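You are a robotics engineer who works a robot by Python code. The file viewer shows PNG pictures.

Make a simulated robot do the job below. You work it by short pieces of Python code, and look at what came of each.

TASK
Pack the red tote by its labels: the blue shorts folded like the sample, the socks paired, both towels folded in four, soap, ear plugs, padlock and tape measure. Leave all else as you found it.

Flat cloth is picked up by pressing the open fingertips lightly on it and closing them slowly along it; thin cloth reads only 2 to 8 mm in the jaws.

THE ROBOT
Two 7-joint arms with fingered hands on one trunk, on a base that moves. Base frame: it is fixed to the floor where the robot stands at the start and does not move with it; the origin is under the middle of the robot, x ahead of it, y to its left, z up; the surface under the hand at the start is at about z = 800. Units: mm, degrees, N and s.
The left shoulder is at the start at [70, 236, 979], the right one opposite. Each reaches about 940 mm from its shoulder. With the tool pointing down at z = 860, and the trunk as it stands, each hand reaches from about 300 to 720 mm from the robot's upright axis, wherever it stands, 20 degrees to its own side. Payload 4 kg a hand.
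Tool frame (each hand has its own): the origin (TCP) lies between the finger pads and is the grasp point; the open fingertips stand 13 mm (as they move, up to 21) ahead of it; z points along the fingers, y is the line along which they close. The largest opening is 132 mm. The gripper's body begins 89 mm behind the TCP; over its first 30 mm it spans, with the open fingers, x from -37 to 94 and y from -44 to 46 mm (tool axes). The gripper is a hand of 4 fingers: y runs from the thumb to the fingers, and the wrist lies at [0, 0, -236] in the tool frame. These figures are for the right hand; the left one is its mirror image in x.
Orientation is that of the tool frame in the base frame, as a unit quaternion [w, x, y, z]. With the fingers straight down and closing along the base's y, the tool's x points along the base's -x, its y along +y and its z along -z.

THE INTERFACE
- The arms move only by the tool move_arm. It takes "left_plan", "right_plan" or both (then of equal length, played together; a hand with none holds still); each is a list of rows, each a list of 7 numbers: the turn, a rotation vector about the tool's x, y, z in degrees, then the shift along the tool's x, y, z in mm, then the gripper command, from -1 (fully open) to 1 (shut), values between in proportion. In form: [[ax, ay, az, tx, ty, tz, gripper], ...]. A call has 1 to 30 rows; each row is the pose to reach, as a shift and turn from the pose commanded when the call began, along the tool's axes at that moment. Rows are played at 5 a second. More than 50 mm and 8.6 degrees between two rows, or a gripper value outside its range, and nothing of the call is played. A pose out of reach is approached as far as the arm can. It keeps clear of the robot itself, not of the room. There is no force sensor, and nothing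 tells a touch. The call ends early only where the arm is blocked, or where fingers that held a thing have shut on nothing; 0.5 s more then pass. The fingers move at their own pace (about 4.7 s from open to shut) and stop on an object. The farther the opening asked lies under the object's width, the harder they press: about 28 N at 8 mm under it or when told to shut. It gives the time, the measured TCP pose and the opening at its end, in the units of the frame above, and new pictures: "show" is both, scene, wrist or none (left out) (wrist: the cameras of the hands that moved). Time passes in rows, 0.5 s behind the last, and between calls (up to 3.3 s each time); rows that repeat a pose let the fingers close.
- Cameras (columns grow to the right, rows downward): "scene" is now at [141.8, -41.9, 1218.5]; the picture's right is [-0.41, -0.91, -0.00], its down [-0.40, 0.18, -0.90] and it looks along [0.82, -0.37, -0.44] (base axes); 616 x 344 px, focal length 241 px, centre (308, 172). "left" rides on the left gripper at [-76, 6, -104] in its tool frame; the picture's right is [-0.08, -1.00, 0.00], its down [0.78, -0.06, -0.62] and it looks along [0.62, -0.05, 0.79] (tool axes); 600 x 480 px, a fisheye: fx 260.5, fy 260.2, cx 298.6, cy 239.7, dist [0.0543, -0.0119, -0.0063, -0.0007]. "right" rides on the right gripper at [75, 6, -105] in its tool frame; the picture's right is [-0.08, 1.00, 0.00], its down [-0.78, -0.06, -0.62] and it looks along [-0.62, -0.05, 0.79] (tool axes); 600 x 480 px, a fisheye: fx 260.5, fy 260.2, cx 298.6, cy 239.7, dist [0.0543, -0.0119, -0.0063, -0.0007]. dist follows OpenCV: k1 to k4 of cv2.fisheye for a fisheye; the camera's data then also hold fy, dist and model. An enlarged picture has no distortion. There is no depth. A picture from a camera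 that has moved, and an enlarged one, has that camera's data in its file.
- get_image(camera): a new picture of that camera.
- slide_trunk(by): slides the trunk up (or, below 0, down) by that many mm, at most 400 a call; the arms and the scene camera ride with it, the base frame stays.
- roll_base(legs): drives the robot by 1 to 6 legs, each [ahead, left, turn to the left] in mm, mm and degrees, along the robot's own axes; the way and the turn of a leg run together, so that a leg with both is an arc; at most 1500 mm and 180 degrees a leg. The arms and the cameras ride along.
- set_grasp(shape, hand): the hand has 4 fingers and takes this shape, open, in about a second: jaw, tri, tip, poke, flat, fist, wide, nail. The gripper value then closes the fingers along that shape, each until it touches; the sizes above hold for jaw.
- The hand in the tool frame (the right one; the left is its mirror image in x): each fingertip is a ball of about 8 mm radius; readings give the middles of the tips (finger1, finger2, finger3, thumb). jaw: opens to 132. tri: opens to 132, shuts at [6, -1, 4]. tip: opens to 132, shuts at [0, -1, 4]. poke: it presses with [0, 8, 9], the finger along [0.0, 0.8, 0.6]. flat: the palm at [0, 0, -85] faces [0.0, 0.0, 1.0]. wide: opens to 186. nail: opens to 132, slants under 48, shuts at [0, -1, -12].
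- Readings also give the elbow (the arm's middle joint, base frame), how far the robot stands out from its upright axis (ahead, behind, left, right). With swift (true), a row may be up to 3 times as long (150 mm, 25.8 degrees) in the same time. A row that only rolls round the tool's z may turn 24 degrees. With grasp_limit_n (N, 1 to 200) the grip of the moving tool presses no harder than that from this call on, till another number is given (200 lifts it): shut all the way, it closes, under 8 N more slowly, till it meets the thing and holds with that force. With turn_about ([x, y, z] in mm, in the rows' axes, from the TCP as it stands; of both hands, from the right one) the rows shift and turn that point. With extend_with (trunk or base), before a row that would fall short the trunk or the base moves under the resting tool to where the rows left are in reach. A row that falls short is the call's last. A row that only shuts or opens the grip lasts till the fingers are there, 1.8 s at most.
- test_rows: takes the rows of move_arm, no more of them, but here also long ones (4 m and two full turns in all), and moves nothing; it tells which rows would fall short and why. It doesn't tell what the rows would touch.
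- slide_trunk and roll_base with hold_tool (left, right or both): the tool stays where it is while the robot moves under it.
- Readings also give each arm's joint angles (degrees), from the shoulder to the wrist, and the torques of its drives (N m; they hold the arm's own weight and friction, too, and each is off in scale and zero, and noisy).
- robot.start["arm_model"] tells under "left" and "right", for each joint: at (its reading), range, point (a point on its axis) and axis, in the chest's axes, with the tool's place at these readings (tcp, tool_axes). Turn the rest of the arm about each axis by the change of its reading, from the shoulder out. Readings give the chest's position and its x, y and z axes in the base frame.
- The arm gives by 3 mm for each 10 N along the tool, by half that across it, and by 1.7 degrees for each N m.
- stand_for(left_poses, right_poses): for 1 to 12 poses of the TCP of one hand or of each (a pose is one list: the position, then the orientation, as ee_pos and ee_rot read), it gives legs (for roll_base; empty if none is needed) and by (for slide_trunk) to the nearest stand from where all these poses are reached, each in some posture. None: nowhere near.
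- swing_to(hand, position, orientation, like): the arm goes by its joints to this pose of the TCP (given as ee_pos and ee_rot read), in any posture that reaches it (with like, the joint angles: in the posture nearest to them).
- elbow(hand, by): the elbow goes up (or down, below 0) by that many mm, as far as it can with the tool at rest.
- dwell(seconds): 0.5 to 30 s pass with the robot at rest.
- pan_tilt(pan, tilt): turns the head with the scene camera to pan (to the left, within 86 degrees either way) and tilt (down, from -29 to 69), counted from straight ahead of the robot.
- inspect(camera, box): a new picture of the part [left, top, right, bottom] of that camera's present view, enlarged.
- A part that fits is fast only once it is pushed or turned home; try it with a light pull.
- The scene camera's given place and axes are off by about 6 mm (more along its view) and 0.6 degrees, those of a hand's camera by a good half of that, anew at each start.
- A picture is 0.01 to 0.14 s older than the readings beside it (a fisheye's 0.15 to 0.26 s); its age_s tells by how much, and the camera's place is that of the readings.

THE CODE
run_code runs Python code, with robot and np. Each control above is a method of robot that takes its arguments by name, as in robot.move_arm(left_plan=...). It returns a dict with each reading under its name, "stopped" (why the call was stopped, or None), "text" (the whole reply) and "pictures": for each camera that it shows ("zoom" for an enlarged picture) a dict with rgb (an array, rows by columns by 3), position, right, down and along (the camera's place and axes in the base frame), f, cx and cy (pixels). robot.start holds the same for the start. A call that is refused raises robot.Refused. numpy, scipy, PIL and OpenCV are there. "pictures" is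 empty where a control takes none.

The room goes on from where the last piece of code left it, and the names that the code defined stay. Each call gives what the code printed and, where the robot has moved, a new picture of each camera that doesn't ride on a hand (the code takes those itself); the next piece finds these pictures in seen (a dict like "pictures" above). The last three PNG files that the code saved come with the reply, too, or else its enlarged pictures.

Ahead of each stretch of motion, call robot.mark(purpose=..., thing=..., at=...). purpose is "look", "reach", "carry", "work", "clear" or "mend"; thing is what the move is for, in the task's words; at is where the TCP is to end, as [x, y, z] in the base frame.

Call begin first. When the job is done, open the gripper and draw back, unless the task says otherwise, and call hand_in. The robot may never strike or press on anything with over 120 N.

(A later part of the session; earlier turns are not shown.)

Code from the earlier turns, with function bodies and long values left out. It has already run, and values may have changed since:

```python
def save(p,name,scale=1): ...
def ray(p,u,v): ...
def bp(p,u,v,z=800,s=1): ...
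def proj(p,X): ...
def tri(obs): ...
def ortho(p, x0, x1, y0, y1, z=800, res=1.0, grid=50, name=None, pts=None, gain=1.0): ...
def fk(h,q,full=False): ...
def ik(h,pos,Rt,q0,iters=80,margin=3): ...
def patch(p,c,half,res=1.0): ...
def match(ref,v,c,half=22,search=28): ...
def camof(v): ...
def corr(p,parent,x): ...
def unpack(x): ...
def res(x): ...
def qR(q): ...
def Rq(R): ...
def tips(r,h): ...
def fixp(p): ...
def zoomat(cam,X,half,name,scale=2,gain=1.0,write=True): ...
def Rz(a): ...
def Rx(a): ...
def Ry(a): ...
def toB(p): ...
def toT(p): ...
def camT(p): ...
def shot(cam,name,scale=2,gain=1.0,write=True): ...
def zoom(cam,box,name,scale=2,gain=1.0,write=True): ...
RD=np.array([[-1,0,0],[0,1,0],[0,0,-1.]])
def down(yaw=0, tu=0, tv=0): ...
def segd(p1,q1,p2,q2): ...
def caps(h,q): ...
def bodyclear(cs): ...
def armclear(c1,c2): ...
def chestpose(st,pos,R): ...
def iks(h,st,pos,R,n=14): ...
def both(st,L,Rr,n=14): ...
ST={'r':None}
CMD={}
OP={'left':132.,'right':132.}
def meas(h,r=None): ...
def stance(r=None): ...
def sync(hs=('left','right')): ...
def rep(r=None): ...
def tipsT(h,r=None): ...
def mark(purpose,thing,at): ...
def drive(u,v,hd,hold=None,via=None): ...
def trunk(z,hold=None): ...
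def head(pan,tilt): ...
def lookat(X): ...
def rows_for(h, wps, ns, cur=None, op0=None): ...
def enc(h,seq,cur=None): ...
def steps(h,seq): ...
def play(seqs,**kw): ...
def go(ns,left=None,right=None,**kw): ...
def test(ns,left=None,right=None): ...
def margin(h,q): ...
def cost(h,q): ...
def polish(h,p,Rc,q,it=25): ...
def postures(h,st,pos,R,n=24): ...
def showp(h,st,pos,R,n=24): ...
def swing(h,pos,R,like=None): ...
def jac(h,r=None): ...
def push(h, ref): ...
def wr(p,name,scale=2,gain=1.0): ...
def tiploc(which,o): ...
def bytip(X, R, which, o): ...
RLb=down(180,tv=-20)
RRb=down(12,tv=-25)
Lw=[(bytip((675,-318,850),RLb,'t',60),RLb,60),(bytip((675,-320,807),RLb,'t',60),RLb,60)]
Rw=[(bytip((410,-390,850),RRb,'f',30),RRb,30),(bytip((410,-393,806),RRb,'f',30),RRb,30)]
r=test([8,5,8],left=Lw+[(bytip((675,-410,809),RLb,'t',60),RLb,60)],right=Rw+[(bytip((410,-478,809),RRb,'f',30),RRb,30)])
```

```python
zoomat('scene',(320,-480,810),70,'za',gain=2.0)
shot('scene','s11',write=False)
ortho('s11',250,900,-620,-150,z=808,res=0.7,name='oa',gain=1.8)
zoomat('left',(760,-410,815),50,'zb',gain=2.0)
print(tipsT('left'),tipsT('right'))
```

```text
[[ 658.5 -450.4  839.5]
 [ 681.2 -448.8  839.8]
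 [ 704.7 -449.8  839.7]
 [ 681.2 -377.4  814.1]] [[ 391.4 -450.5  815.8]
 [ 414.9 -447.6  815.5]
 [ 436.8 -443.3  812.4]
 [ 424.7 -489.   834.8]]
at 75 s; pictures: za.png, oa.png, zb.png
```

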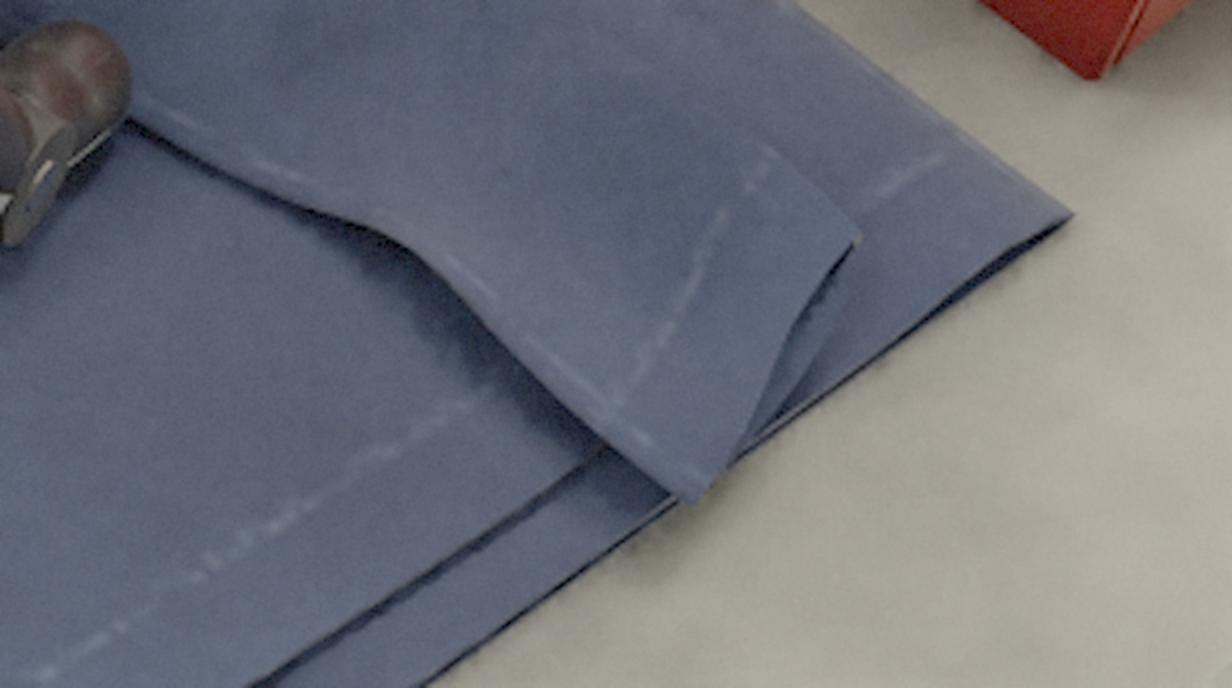

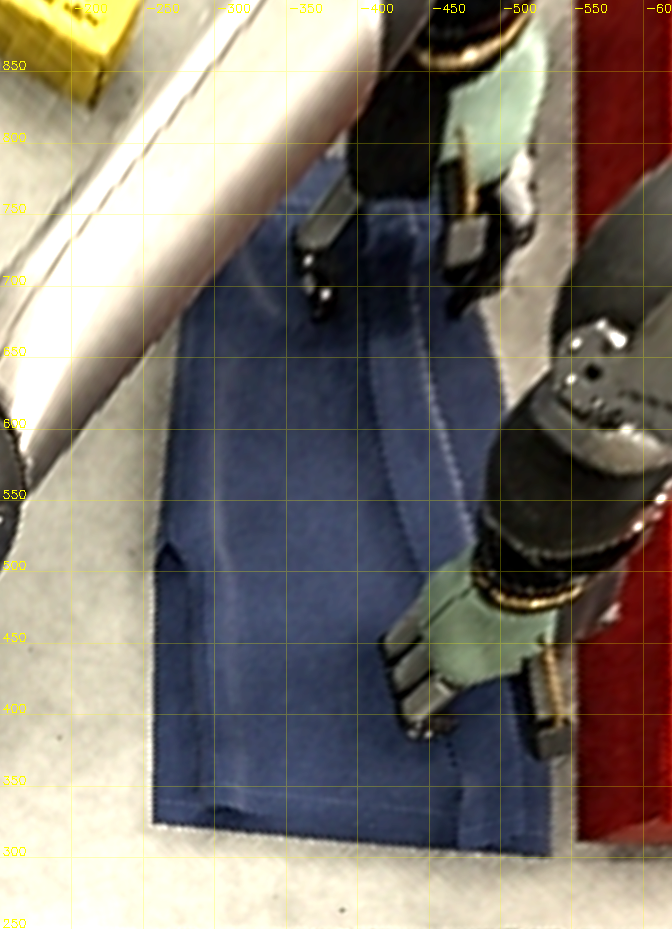

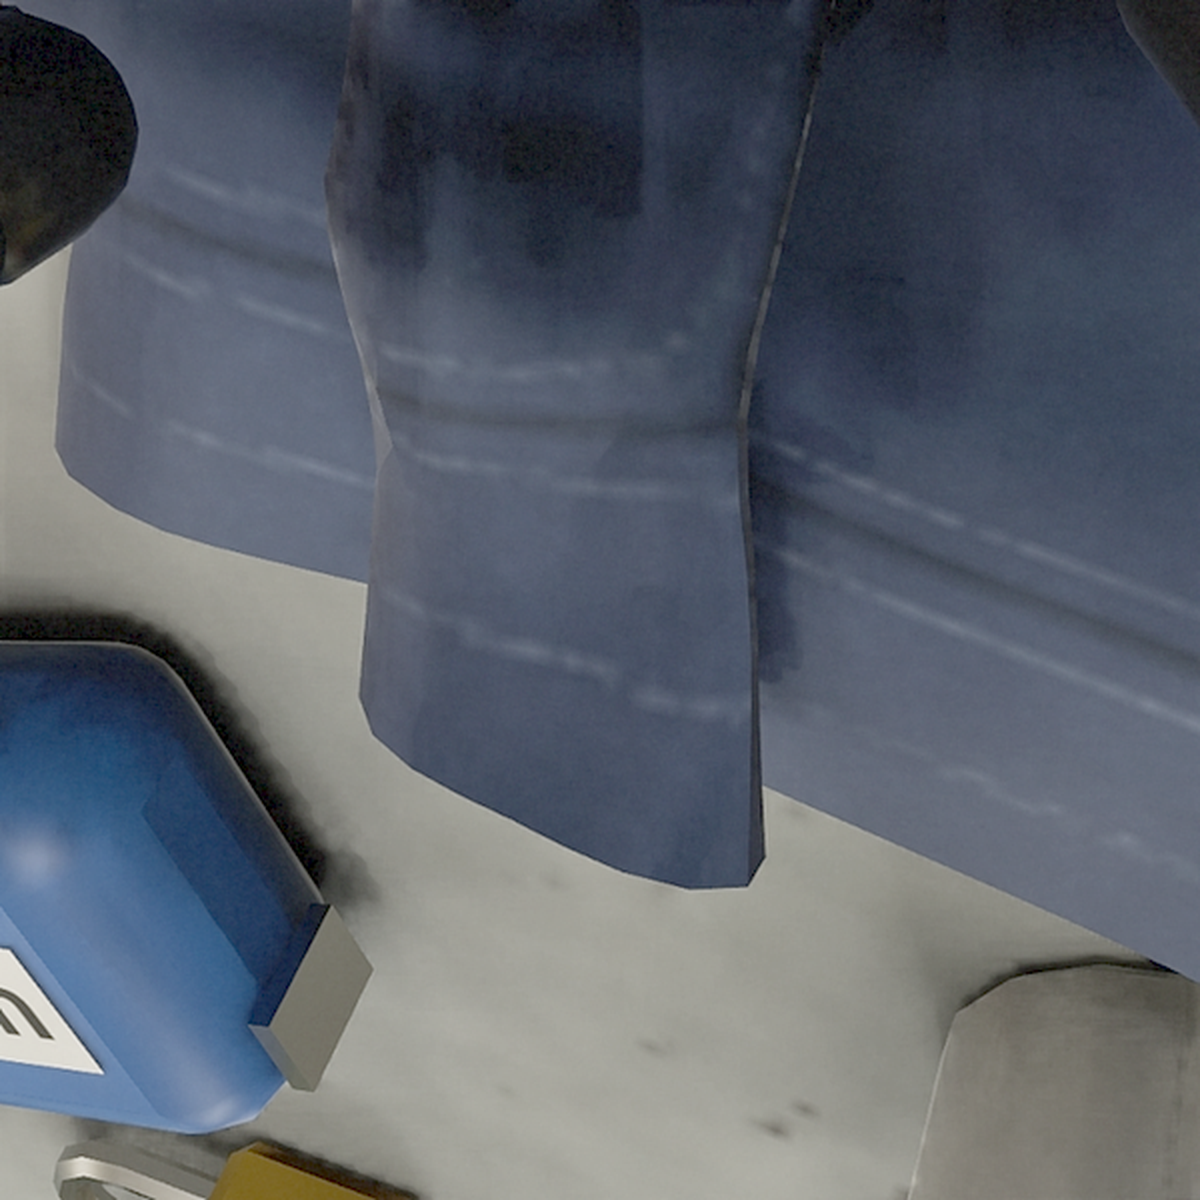

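```python
def two(F,T):
    # pose and opening that put the middle finger's lowest point at F and the thumb's at T
    F=np.array(F,float)+[0,0,8]; T=np.array(T,float)+[0,0,8]; d=F-T; L=np.linalg.norm(d)
    o=np.sqrt(max(L*L-4,1))-17.2
    yaw=np.degrees(np.arctan2(d[1],d[0]))-90
    el=np.degrees(np.arcsin(d[2]/L))+np.degrees(np.arctan2(2,o+17.2))
    R=Rz(yaw)@Rx(el)@RD
    return F-R@tiploc('f',o),R,o
L0=two((700,-385,808),(700,-354,805)); R0_=two((400,-415,803),(400,-446,805))
up=lambda w,dz:(w[0]+[0,0,dz],w[1],w[2])
Lw=[(CMD['left'][0]+[0,3,22],RLb,55),up(L0,25),L0]; Rw=[(CMD['right'][0]+[0,12,18],RRb,28),up(R0_,25),R0_]
r=test([3,7,5],left=Lw,right=Rw)
if 'short' not in r['text']:
    mark('mend','the blue shorts',L0[0])
    go([3,7,5],left=Lw,right=Rw); rep()
    for h in('left','right'): print(h,tipsT(h)-[0,0,8])
    shot('right','r9',gain=1.5); shot('left','l9',gain=1.5)
```

```text
left max step [10.1  2.3]
right max step [9.2 5.9]
every row is in reach
left fingertips at the last pose, as now bent (base frame): [[708.0, -353.0, 820.0], [731.0, -350.0, 820.0], [754.0, -349.0, 820.0], [725.0, -274.0, 808.0]]
right fingertips at the last pose, as now bent (base frame): [[410.0, -375.0, 811.0], [433.0, -374.0, 811.0], [456.0, -372.0, 811.0], [437.0, -421.0, 811.0]]
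t 78.4 stopped None stance [  70.3   26.   -45.  1219.4]
 left [ 700.6 -368.9  820.5] open 14.6 d=[0.6 0.3 1.8] dR=[-0.3  0.   0.2] q [45, -6, 6, 59, -11, -97, -34] tq [19.9, -1.0, -0.5, 6.0]
 right [ 402.4 -429.4  817.9] open 14.0 d=[2.4 0.7 1.7] dR=[ 0.2 -0.2  0.2] q [100, 15, -122, 87, -61, 10, 27] tq [22.9, 1.1, 8.0, -1.3]
left [[ 677.7 -384.9  810.1]
 [ 700.8 -384.6  809.8]
 [ 724.3 -384.6  810.6]
 [ 700.7 -354.1  806.8]]
right [[ 379.1 -415.2  804.9]
 [ 402.  -415.1  804.8]
 [ 425.9 -414.1  805.3]
 [ 402.3 -445.1  806.7]]
at 78 s; pictures: scene, r9.png, l9.png
```

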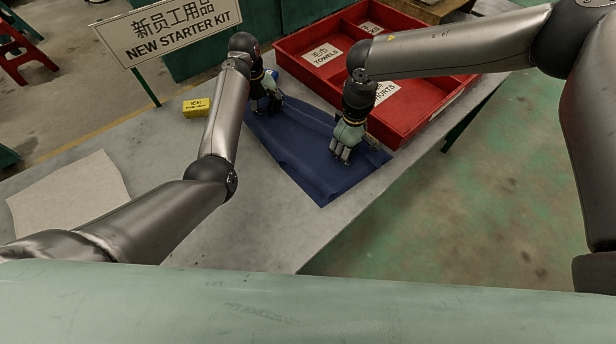

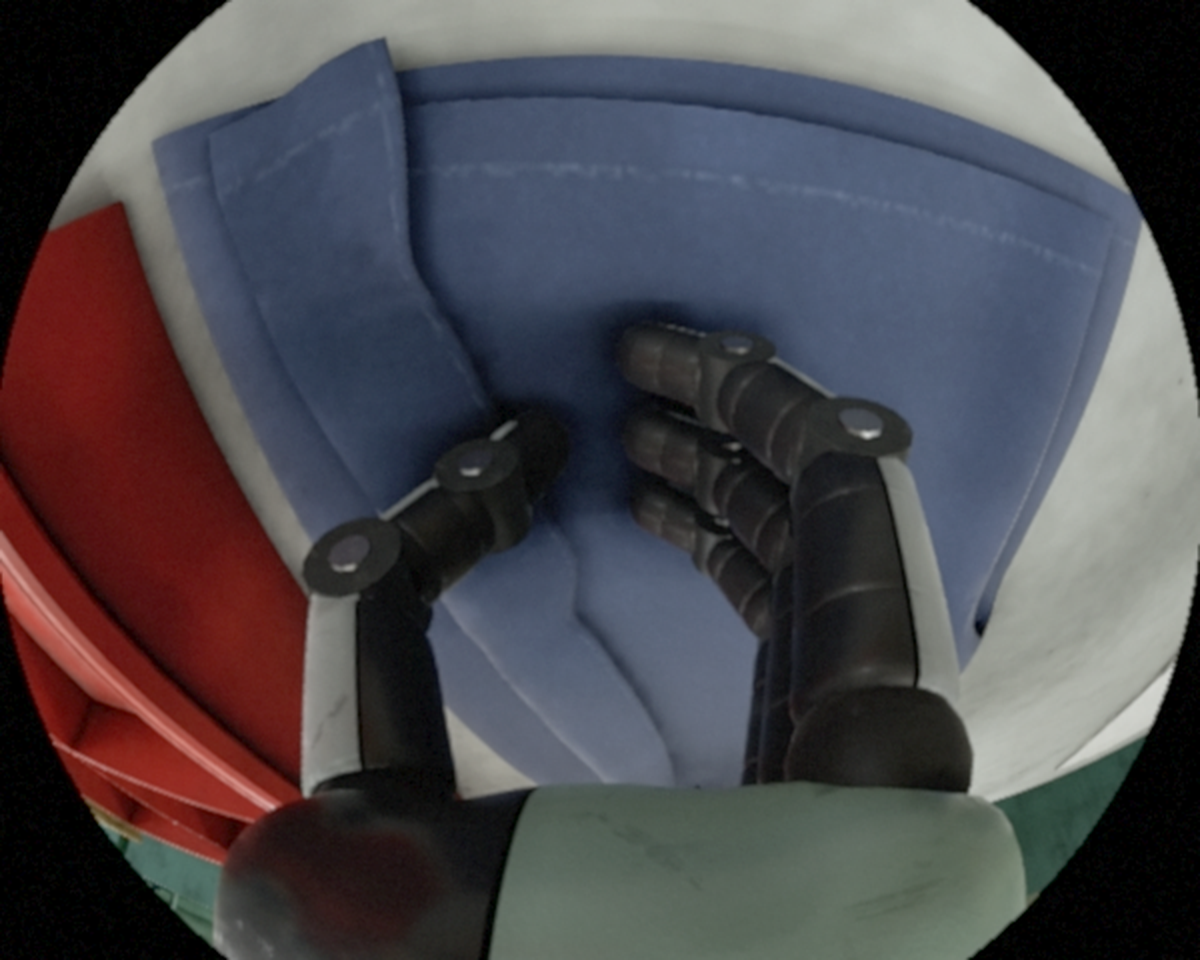

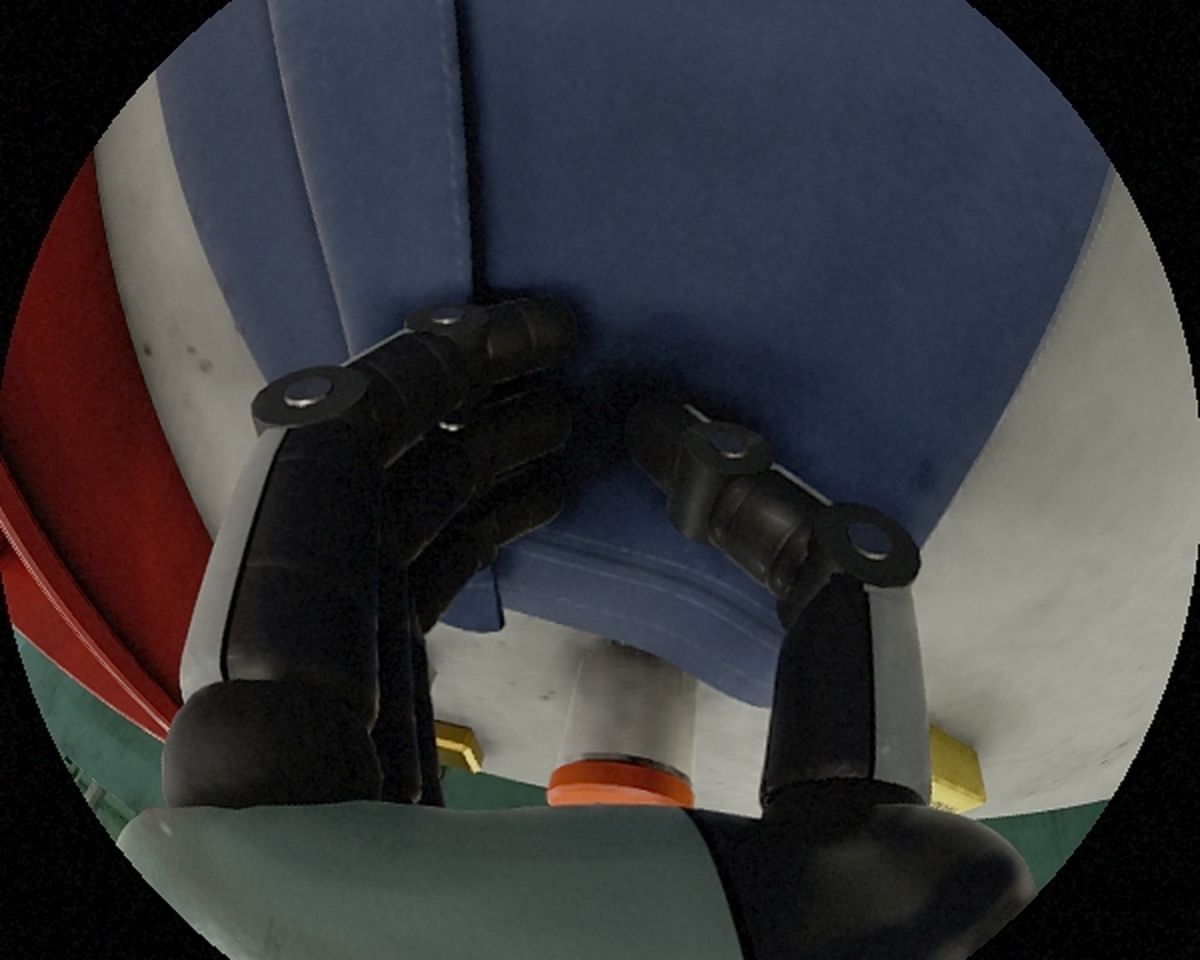

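```python
def spread(F0,T0,F1,T1,n):
    return [two(np.array(F0)+(np.array(F1)-np.array(F0))*s,np.array(T0)+(np.array(T1)-np.array(T0))*s) for s in np.linspace(0,1,n+1)[1:]]
sl=spread((700,-385,806.5),(700,-354,804),(695,-415,806.5),(695,-280,804),22)
sr=spread((400,-415,802),(400,-446,804),(398,-365,802),(398,-500,804),22)
play({'left':sl,'right':sr}); rep()
for h in('left','right'): print(h,tipsT(h)-[0,0,8])
shot('scene','s12',gain=1.5); shot('right','r9',gain=1.5); shot('left','l9',gain=1.5)
```

```text
t 83.3 stopped None stance [  70.3   26.   -45.  1219.1]
 left [ 695.5 -348.3  817.8] open 117.0 d=[ 0.5 -0.6  0.3] dR=[-0.  -0.   0.1] q [46, -4, 1, 58, -10, -102, -32] tq [20.5, -1.1, 0.7, 7.1]
 right [ 400.4 -432.4  815.3] open 121.2 d=[ 2.4 -0.3  0.1] dR=[ 0.6 -0.3  0.2] q [99, 16, -122, 87, -61, 10, 27] tq [24.6, 0.4, 9.5, -1.0]
left [[ 673.1 -416.5  807.2]
 [ 694.8 -415.6  806.8]
 [ 718.8 -415.7  805.6]
 [ 695.1 -274.9  805.3]]
right [[ 377.2 -357.5  802.8]
 [ 400.4 -357.5  803.6]
 [ 423.7 -358.1  803.8]
 [ 401.  -507.   804.7]]
at 84 s; pictures: scene, s12.png, r9.png, l9.png
```

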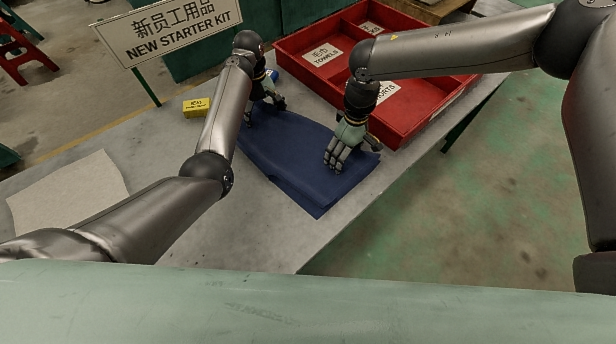

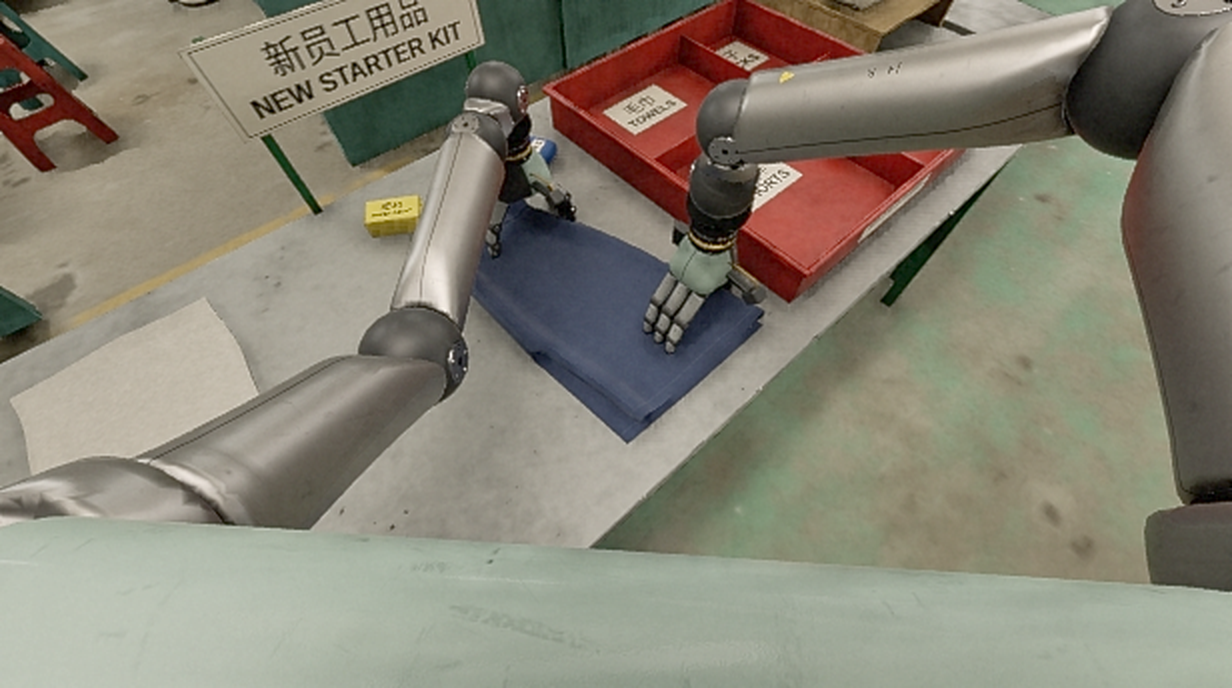

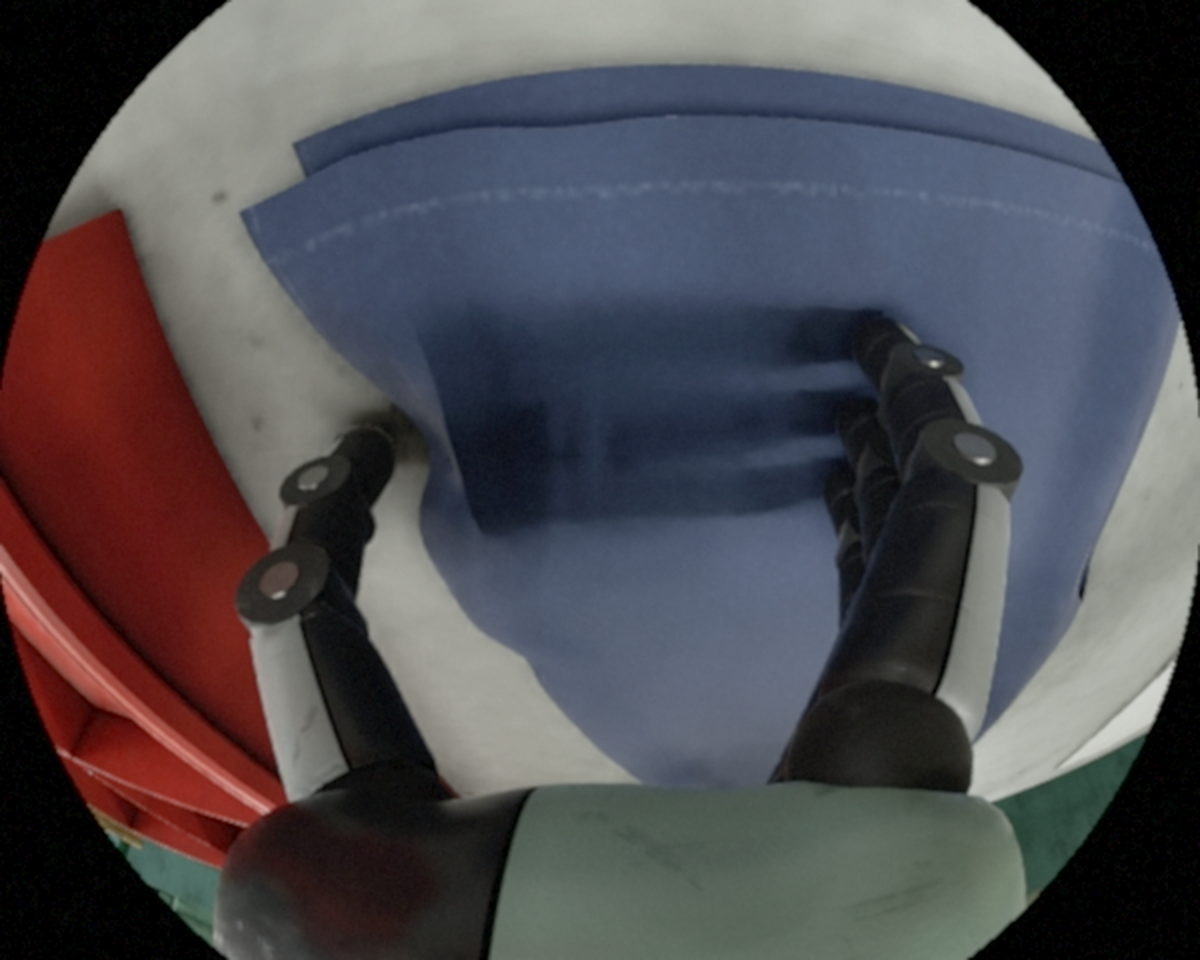

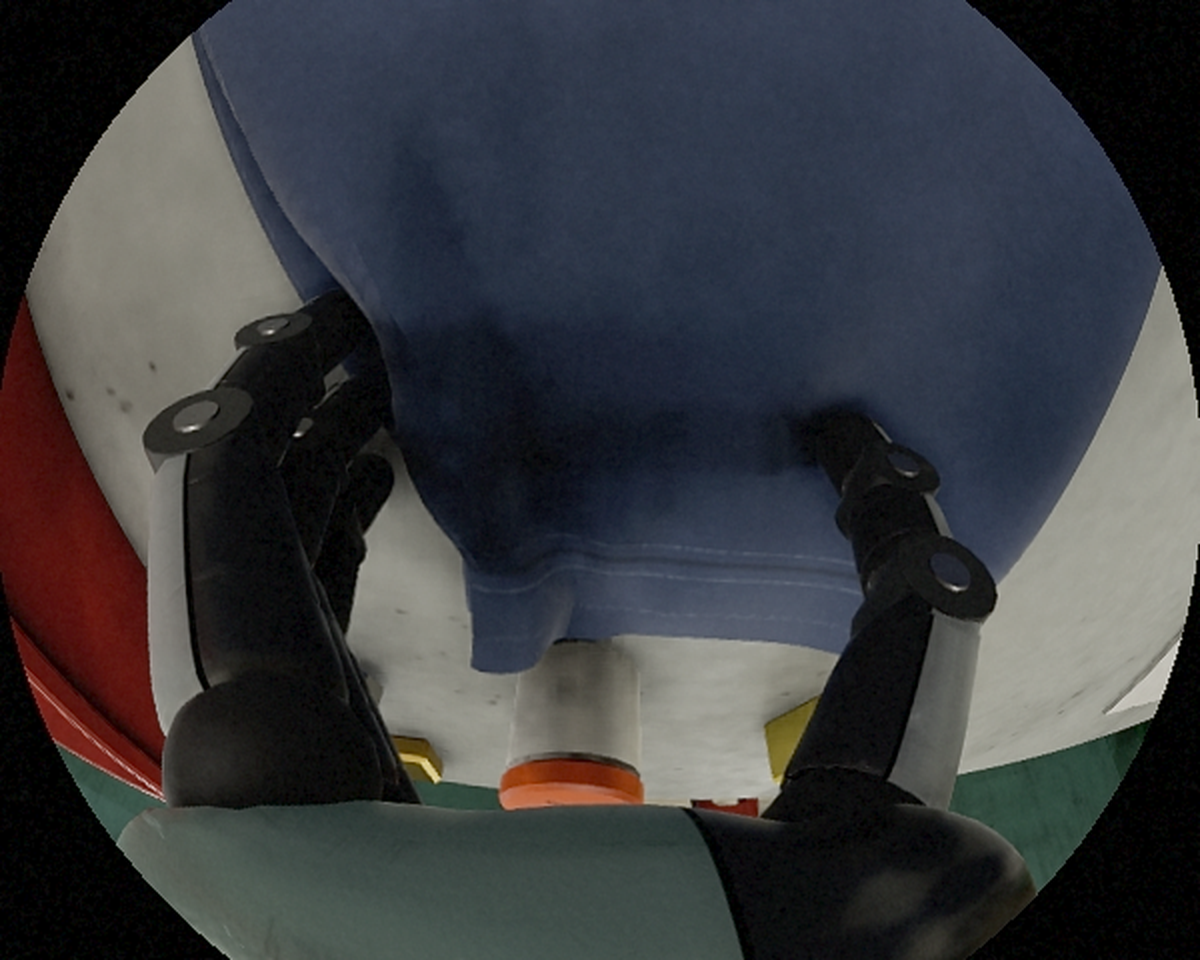

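```python
mark('clear','the blue shorts',(660,-360,900))
go([2,2,6],left=[(CMD['left'][0]+[0,-1,4],None,120),(CMD['left'][0]+[0,-14,9],None,124),((670,-366,895),down(180),110)],
   right=[(CMD['right'][0]+[0,0,6],None,120),(CMD['right'][0]+[0,0,18],None,120),((400,-432,900),down(0),105)])
mark('reach','the blue shorts',(540,-340,900))
trunk(1330); drive(-20,-340,0); lookat((760,-1350,920)); rep()
zoomat('scene',(800,-1350,920),260,'za',gain=1.5)
```

```text
t 93.1 stopped None stance [ -17.5 -340.9    0.6 1330.7]
 left [ 682.4 -185.4 1004.9] open 108.8 d=[ 0.3  0.8 -1.5] dR=[-0.2  0.2 -0. ] q [50, -7, -2, 62, -8, -113, -31] tq [22.9, -2.3, 0.4, 7.6]
 right [ 541.2 -424.2 1010.1] open 102.0 d=[ 0.8  1.1 -1.3] dR=[0.3 0.1 0.2] q [108, 18, -118, 92, -67, 16, 28] tq [25.5, 1.8, 10.2, -2.2]
at 93 s; pictures: scene, za.png
```

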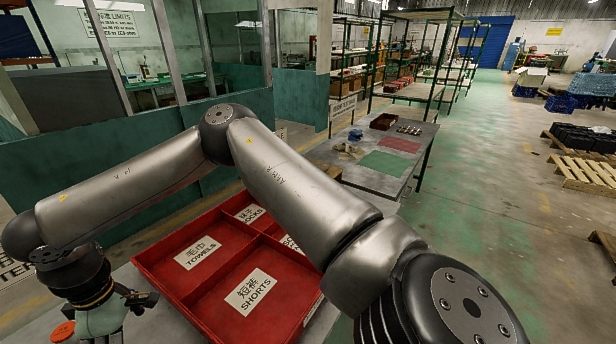

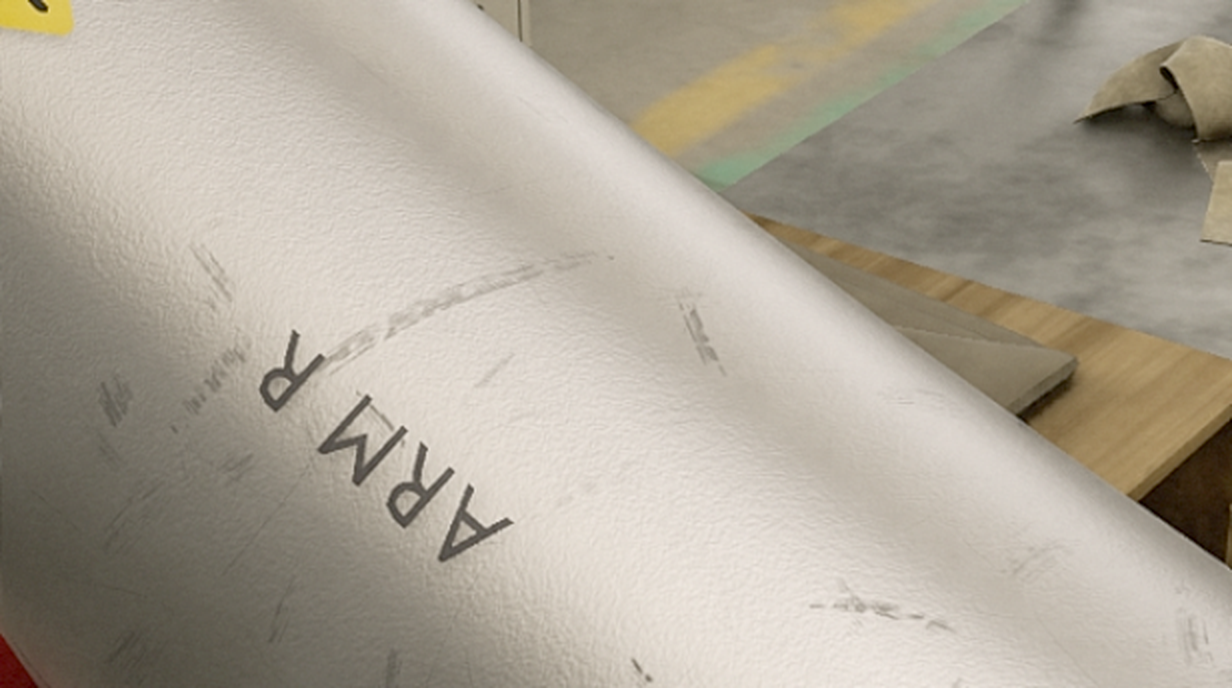

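```python
st=stance()
for pos in((540,-235,920),(540,-235,815),(630,-235,900),(385,-235,825)):
    print(pos); showp('left',st,pos,down(90)); showp('right',st,(pos[0],-440,pos[2]),down(90))
ortho('z9',620,1020,-1550,-1150,z=917,res=0.5,name='oa',gain=1.4)
print(tri([('z9',705,503,2),('z2',668,450,2)]),tri([('z9',1024,323,2),('z2',957,340,2),('za',1074,357,2)]),tri([('z9',822,608,2),('z2',815,525,2)]))
```

```text
(540, -235, 920)
   left [98, 16, -122, 85, -61, 10, -21] margin 23 body 177 elbow [408. 305.  31.]
   right [97, 17, -121, 85, -62, 9, -21] margin 21 body 175 elbow [ 406. -312.   28.]
(540, -235, 815)
   left [82, 14, -118, 72, -59, 2, -30] margin 24 body 177 elbow [407. 291. -59.]
   left [21, -8, -5, 78, -33, -101, -141] margin 13 body 107 elbow [ 220.  184. -309.]
   left [26, -3, -31, 72, 58, -103, 151] margin 12 body 112 elbow [ 245.  201. -298.]
   right [81, 15, -116, 73, -61, 0, -30] margin 23 body 175 elbow [ 404. -298.  -63.]
   right [20, -8, -4, 78, -34, -101, -140] margin 13 body 107 elbow [ 217. -183. -310.]
   right [25, -2, -30, 74, 57, -103, 153] margin 12 body 113 elbow [ 241. -204. -300.]
(630, -235, 900)
   left [90, 4, -122, 51, -64, 19, -39] margin 19 body 177 elbow [416. 236. -16.]
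   left [40, -10, 1, 61, -37, -105, -139] margin 10 body 114 elbow [ 312.  175. -240.]
   left [44, -8, -25, 55, 54, -105, 149] margin 10 body 120 elbow [ 326.  177. -226.]
   right [90, 6, -121, 53, -64, 18, -38] margin 19 body 175 elbow [ 416. -244.  -14.]
   right [39, -10, 2, 63, -37, -105, -139] margin 9 body 113 elbow [ 309. -174. -243.]
   right [43, -7, -26, 57, 55, -106, 150] margin 9 body 121 elbow [ 324. -181. -230.]
(385, -235, 825)
   left [83, 23, -119, 107, -61, -15, -9] margin 23 body 177 elbow [394. 348. -54.]
   left [-5, -3, -15, 111, -15, -108, -151] margin 6 body 111 elbow [  71.  207. -347.]
   right [83, 24, -119, 108, -61, -15, -8] margin 23 body 175 elbow [ 392. -349.  -53.]
   right [-5, -3, -16, 111, -13, -108, -152] margin 7 body 111 elbow [  67. -209. -347.]
(array([  664.4, -1195. ,   913.4]), [0.6, 0.6]) (array([  652.7, -1468.5,   911.1]), [0.4, 0.2, 0.2]) (array([  590.7, -1180.4,   896.1]), [0.2, 0.2])
at 93 s; pictures: oa.png
```

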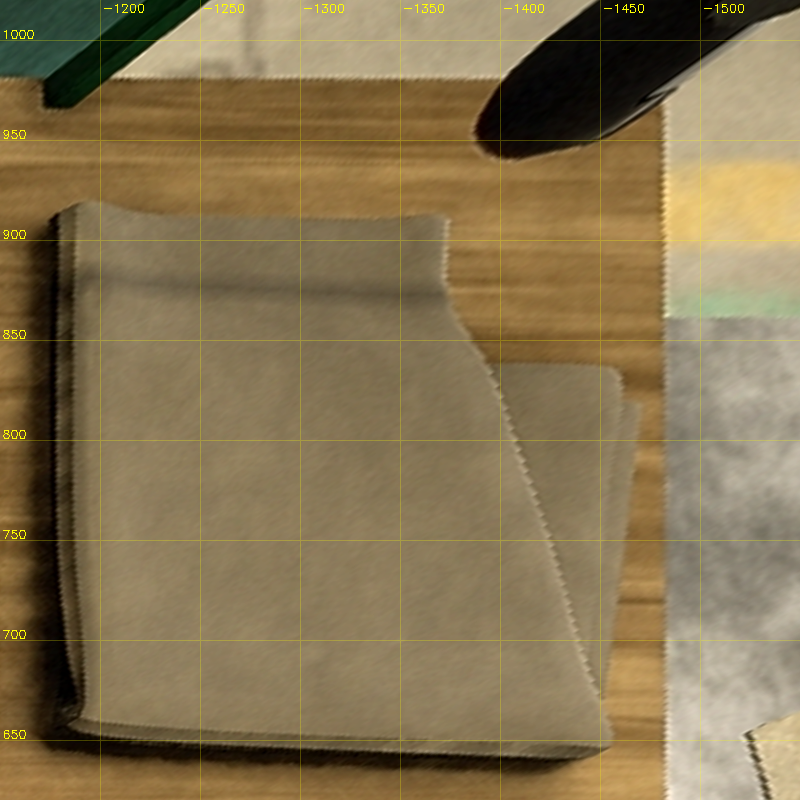

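```python
lookat((540,-340,800))
shot('scene','s13',gain=1.5); ortho('s13',250,900,-600,-120,z=806,res=0.7,name='oa',gain=1.8)
```

```text
at 95 s; pictures: scene, s13.png, oa.png
```

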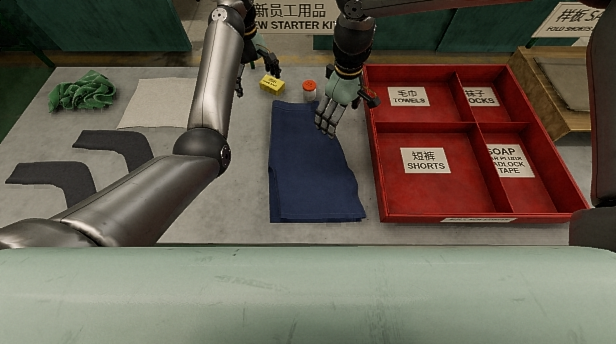

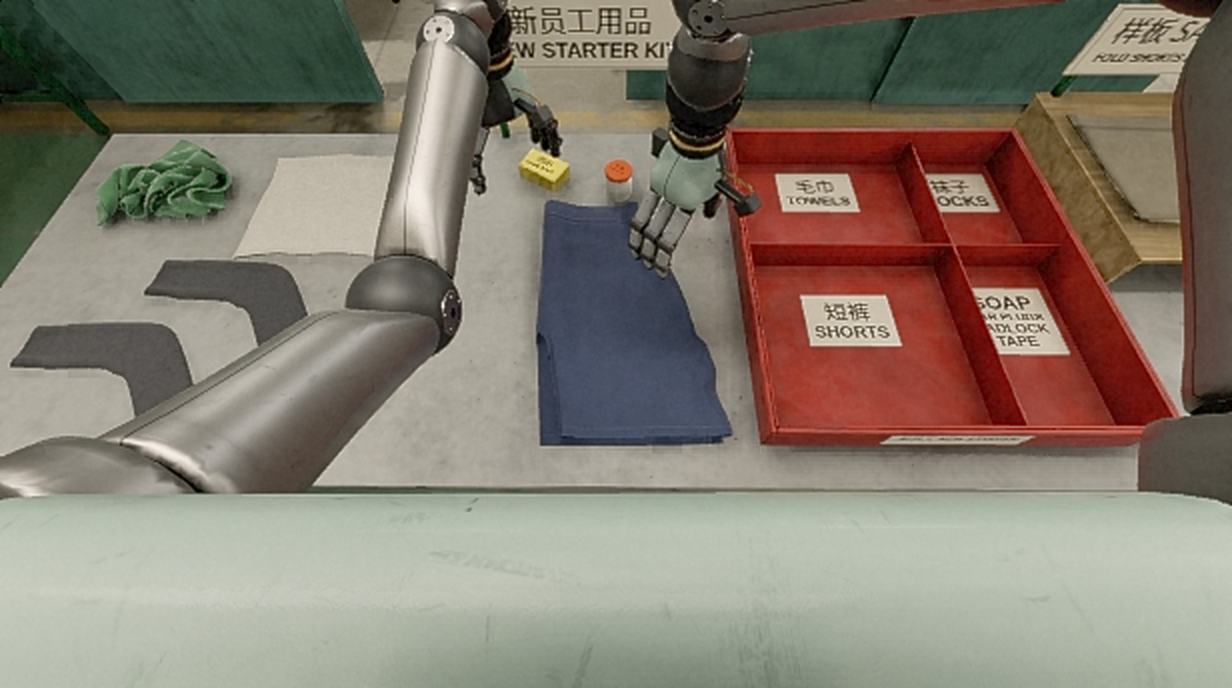

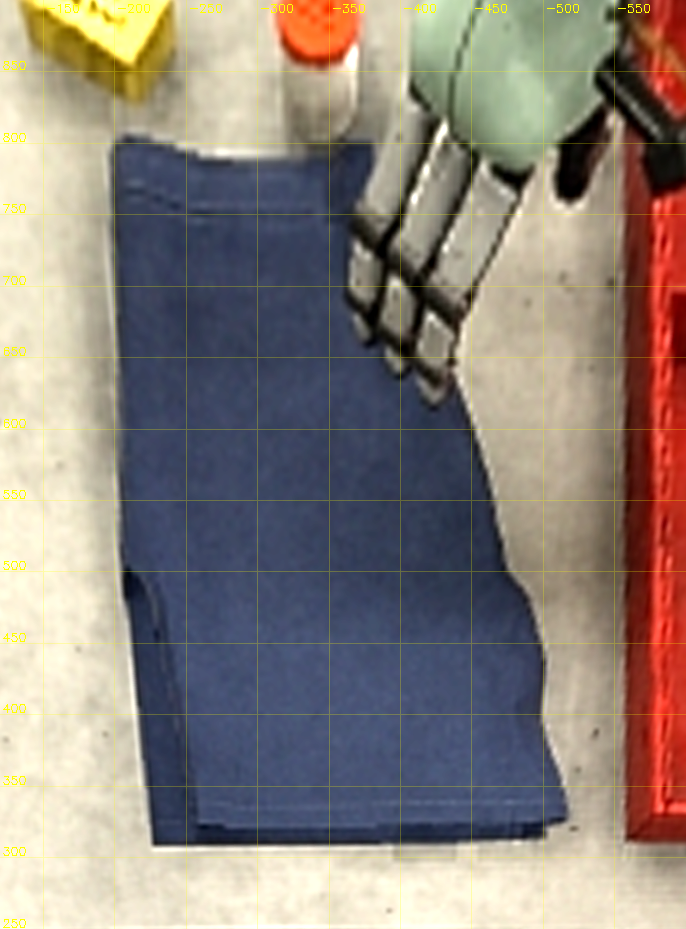

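```python
mark('reach','the blue shorts',(532,-248,815))
swing('left',(535,-235,915),down(90),like=[98,16,-122,85,-61,10,-21]); rep()
def flat(u,v,z,yaw,o):
    # both sides' lowest points at height z, middle at (u,v)
    y=Rz(yaw)@[0,1,0]; c=np.array([u,v,z],float); s=(o+17.2)/2
    return two(c+y*s,c-y*s)
Lw=[flat(532,-246,860,90,75),flat(532,-248,812,90,50)]; Rw=[flat(532,-425,880,84,72),flat(532,-425,812,90,50)]
r=test([10,8],left=Lw,right=Rw)
if 'short' not in r['text']:
    go([10,8],left=Lw,right=Rw); ref=ST['r']
    go(3,left=[flat(532,-248,802,90,50)],right=[flat(532,-425,802,90,50)]); rep()
    for h in('left','right'): print(h,push(h,ref),tipsT(h)[:,2]-8)
    shot('right','r10',gain=1.5); shot('left','l10',gain=1.5)
```

```text
t 99.3 stopped None stance [ -17.5 -340.9    0.6 1337.8]
 left [ 535.1 -235.4  914. ] open 108.8 d=[ 0.1 -0.4 -1. ] dR=[ 0.  0. -0.] q [95, 18, -119, 87, -63, 6, -21] tq [21.6, -0.2, 7.9, -1.3]
 right [ 541.2 -424.  1009.7] open 102.0 d=[ 0.9  1.3 -1.7] dR=[0.3 0.1 0.2] q [107, 17, -118, 91, -66, 16, 28] tq [26.8, 2.1, 10.4, -2.3]
left max step [6.7 0.2]
right max step [13.7  5.5]
every row is in reach
left fingertips at the last pose, as now bent (base frame): [[485.0, -188.0, 821.0], [487.0, -210.0, 821.0], [488.0, -233.0, 821.0], [613.0, -200.0, 818.0]]
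right fingertips at the last pose, as now bent (base frame): [[506.0, -407.0, 820.0], [503.0, -384.0, 820.0], [502.0, -361.0, 819.0], [625.0, -374.0, 817.0]]
t 105.1 stopped None stance [ -17.5 -340.9    0.6 1338.5]
 left [ 532.2 -248.3  819.4] open 39.8 d=[ 0.4 -0.3  5.2] dR=[-0.  -0.2 -0. ] q [84, 11, -122, 73, -57, 5, -26] tq [16.4, -1.0, 4.9, -1.2]
 right [ 532.6 -422.   816.9] open 50.0 d=[0.9 3.  2.7] dR=[ 0.3 -0.   0.3] q [86, 10, -126, 74, -54, 7, -23] tq [21.8, 0.2, 7.1, -1.4]
left 10.7 [808.2 807.  807.7 807.4]
right 10.4 [804.4 804.8 805.  803.6]
at 105 s; pictures: scene, r10.png, l10.png
```

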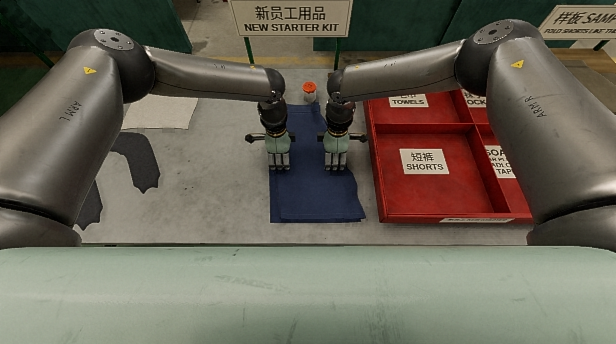

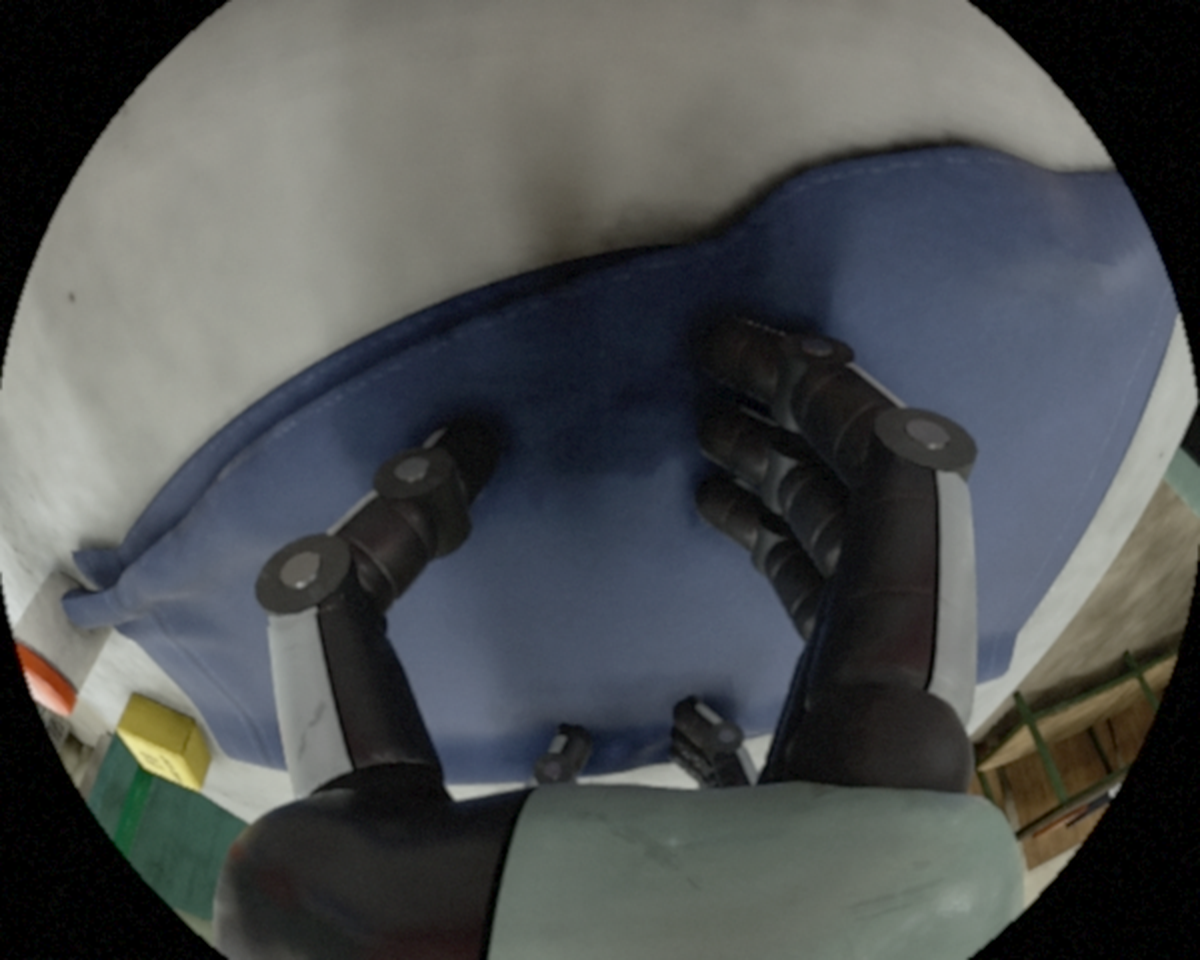

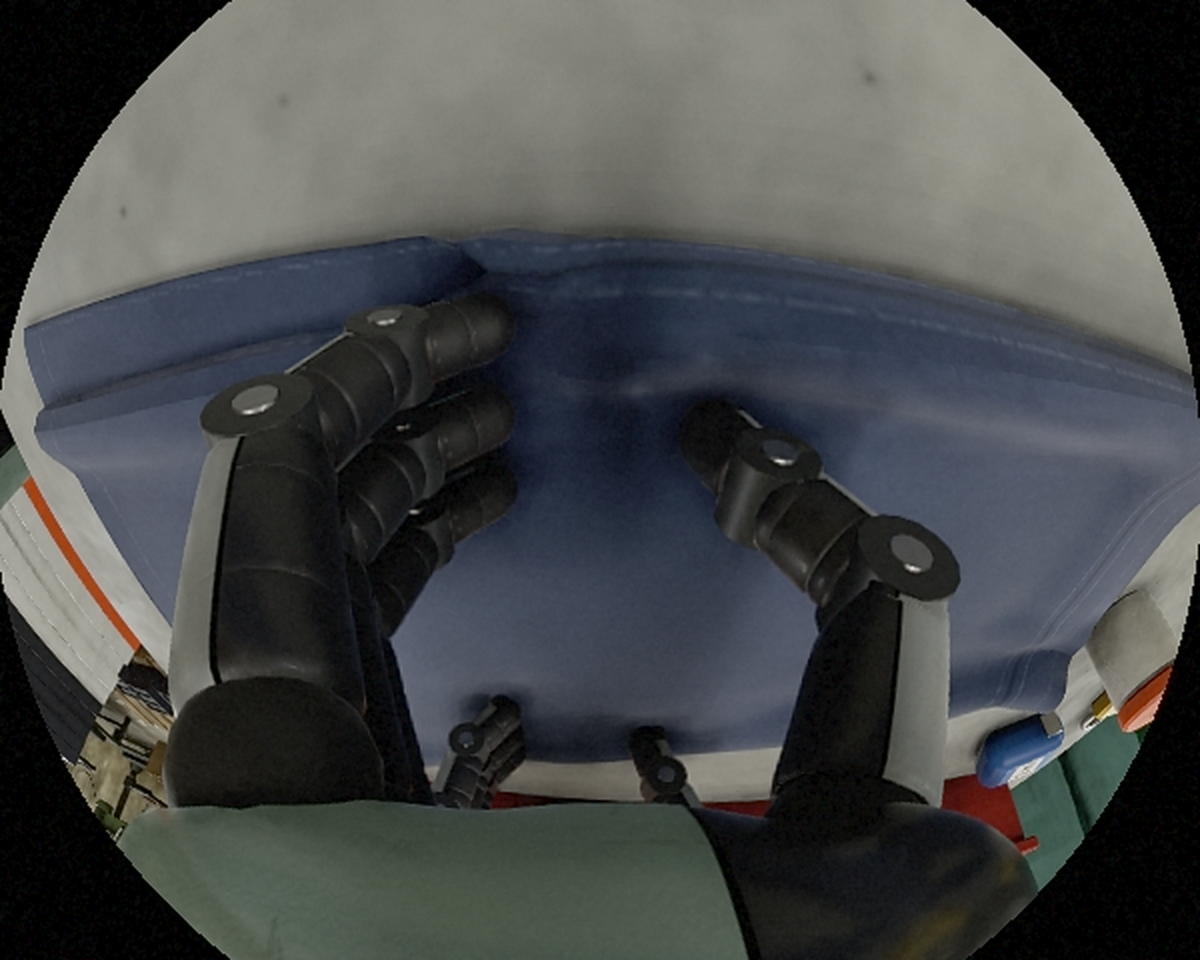

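```python
mark('work','the blue shorts',(532,-248,900))
OP['left']=42
pL,RL=CMD['left']; pR,RR=CMD['right']
go([12,3],left=[(pL+[0,0,1],down(90),0),(pL+[0,0,1],None,0)],right=[(pR+[0,0,-1],down(90),0),(pR+[0,0,-1],None,0)]); rep()
for h in('left','right'): print(h,push(h,ref),ST['r'][h+'_fingertips'])
go(8,left=[(pL+[0,0,70],down(90),0)],right=[(pR+[0,0,70],down(90),0)]); rep()
shot('scene','s14',gain=1.5); shot('right','r10',gain=1.5); shot('left','l10',gain=1.5)
```

```text
t 108.4 stopped None stance [ -17.5 -340.9    0.6 1338.2]
 left [ 531.  -249.3  819.4] open 11.4 d=[-0.8 -1.3  4.2] dR=[-0.1  0.3 -0. ] q [84, 12, -122, 75, -56, 3, -25] tq [17.1, 0.4, 4.8, -1.6]
 right [ 532.4 -421.4  816. ] open 9.6 d=[0.7 3.6 2.8] dR=[0.6 0.2 0.3] q [86, 11, -126, 76, -53, 5, -22] tq [22.4, 0.6, 7.2, -1.4]
left 9.7 [[-23.1, 9.4, 3.5], [0.0, 13.8, 5.3], [22.9, 8.5, 3.7], [0.3, -5.9, -1.0]]
right 9.3 [[23.4, 7.6, 3.6], [-0.2, 14.0, 4.1], [-23.0, 7.5, 2.7], [0.7, -4.7, 0.6]]
t 110.6 stopped None stance [ -17.5 -340.9    0.6 1338.3]
 left [ 532.2 -248.1  884. ] open 3.2 d=[ 0.4 -0.1 -0.2] dR=[ 0.   0.2 -0. ] q [92, 15, -120, 84, -61, 5, -21] tq [21.4, 0.7, 6.7, -0.9]
 right [ 532.  -422.   883.1] open 8.0 d=[ 0.3  3.  -1.1] dR=[0.5 0.1 0.3] q [93, 15, -122, 85, -59, 6, -19] tq [27.6, 2.0, 9.4, -1.6]
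at 111 s; pictures: scene, s14.png, r10.png, l10.png
```

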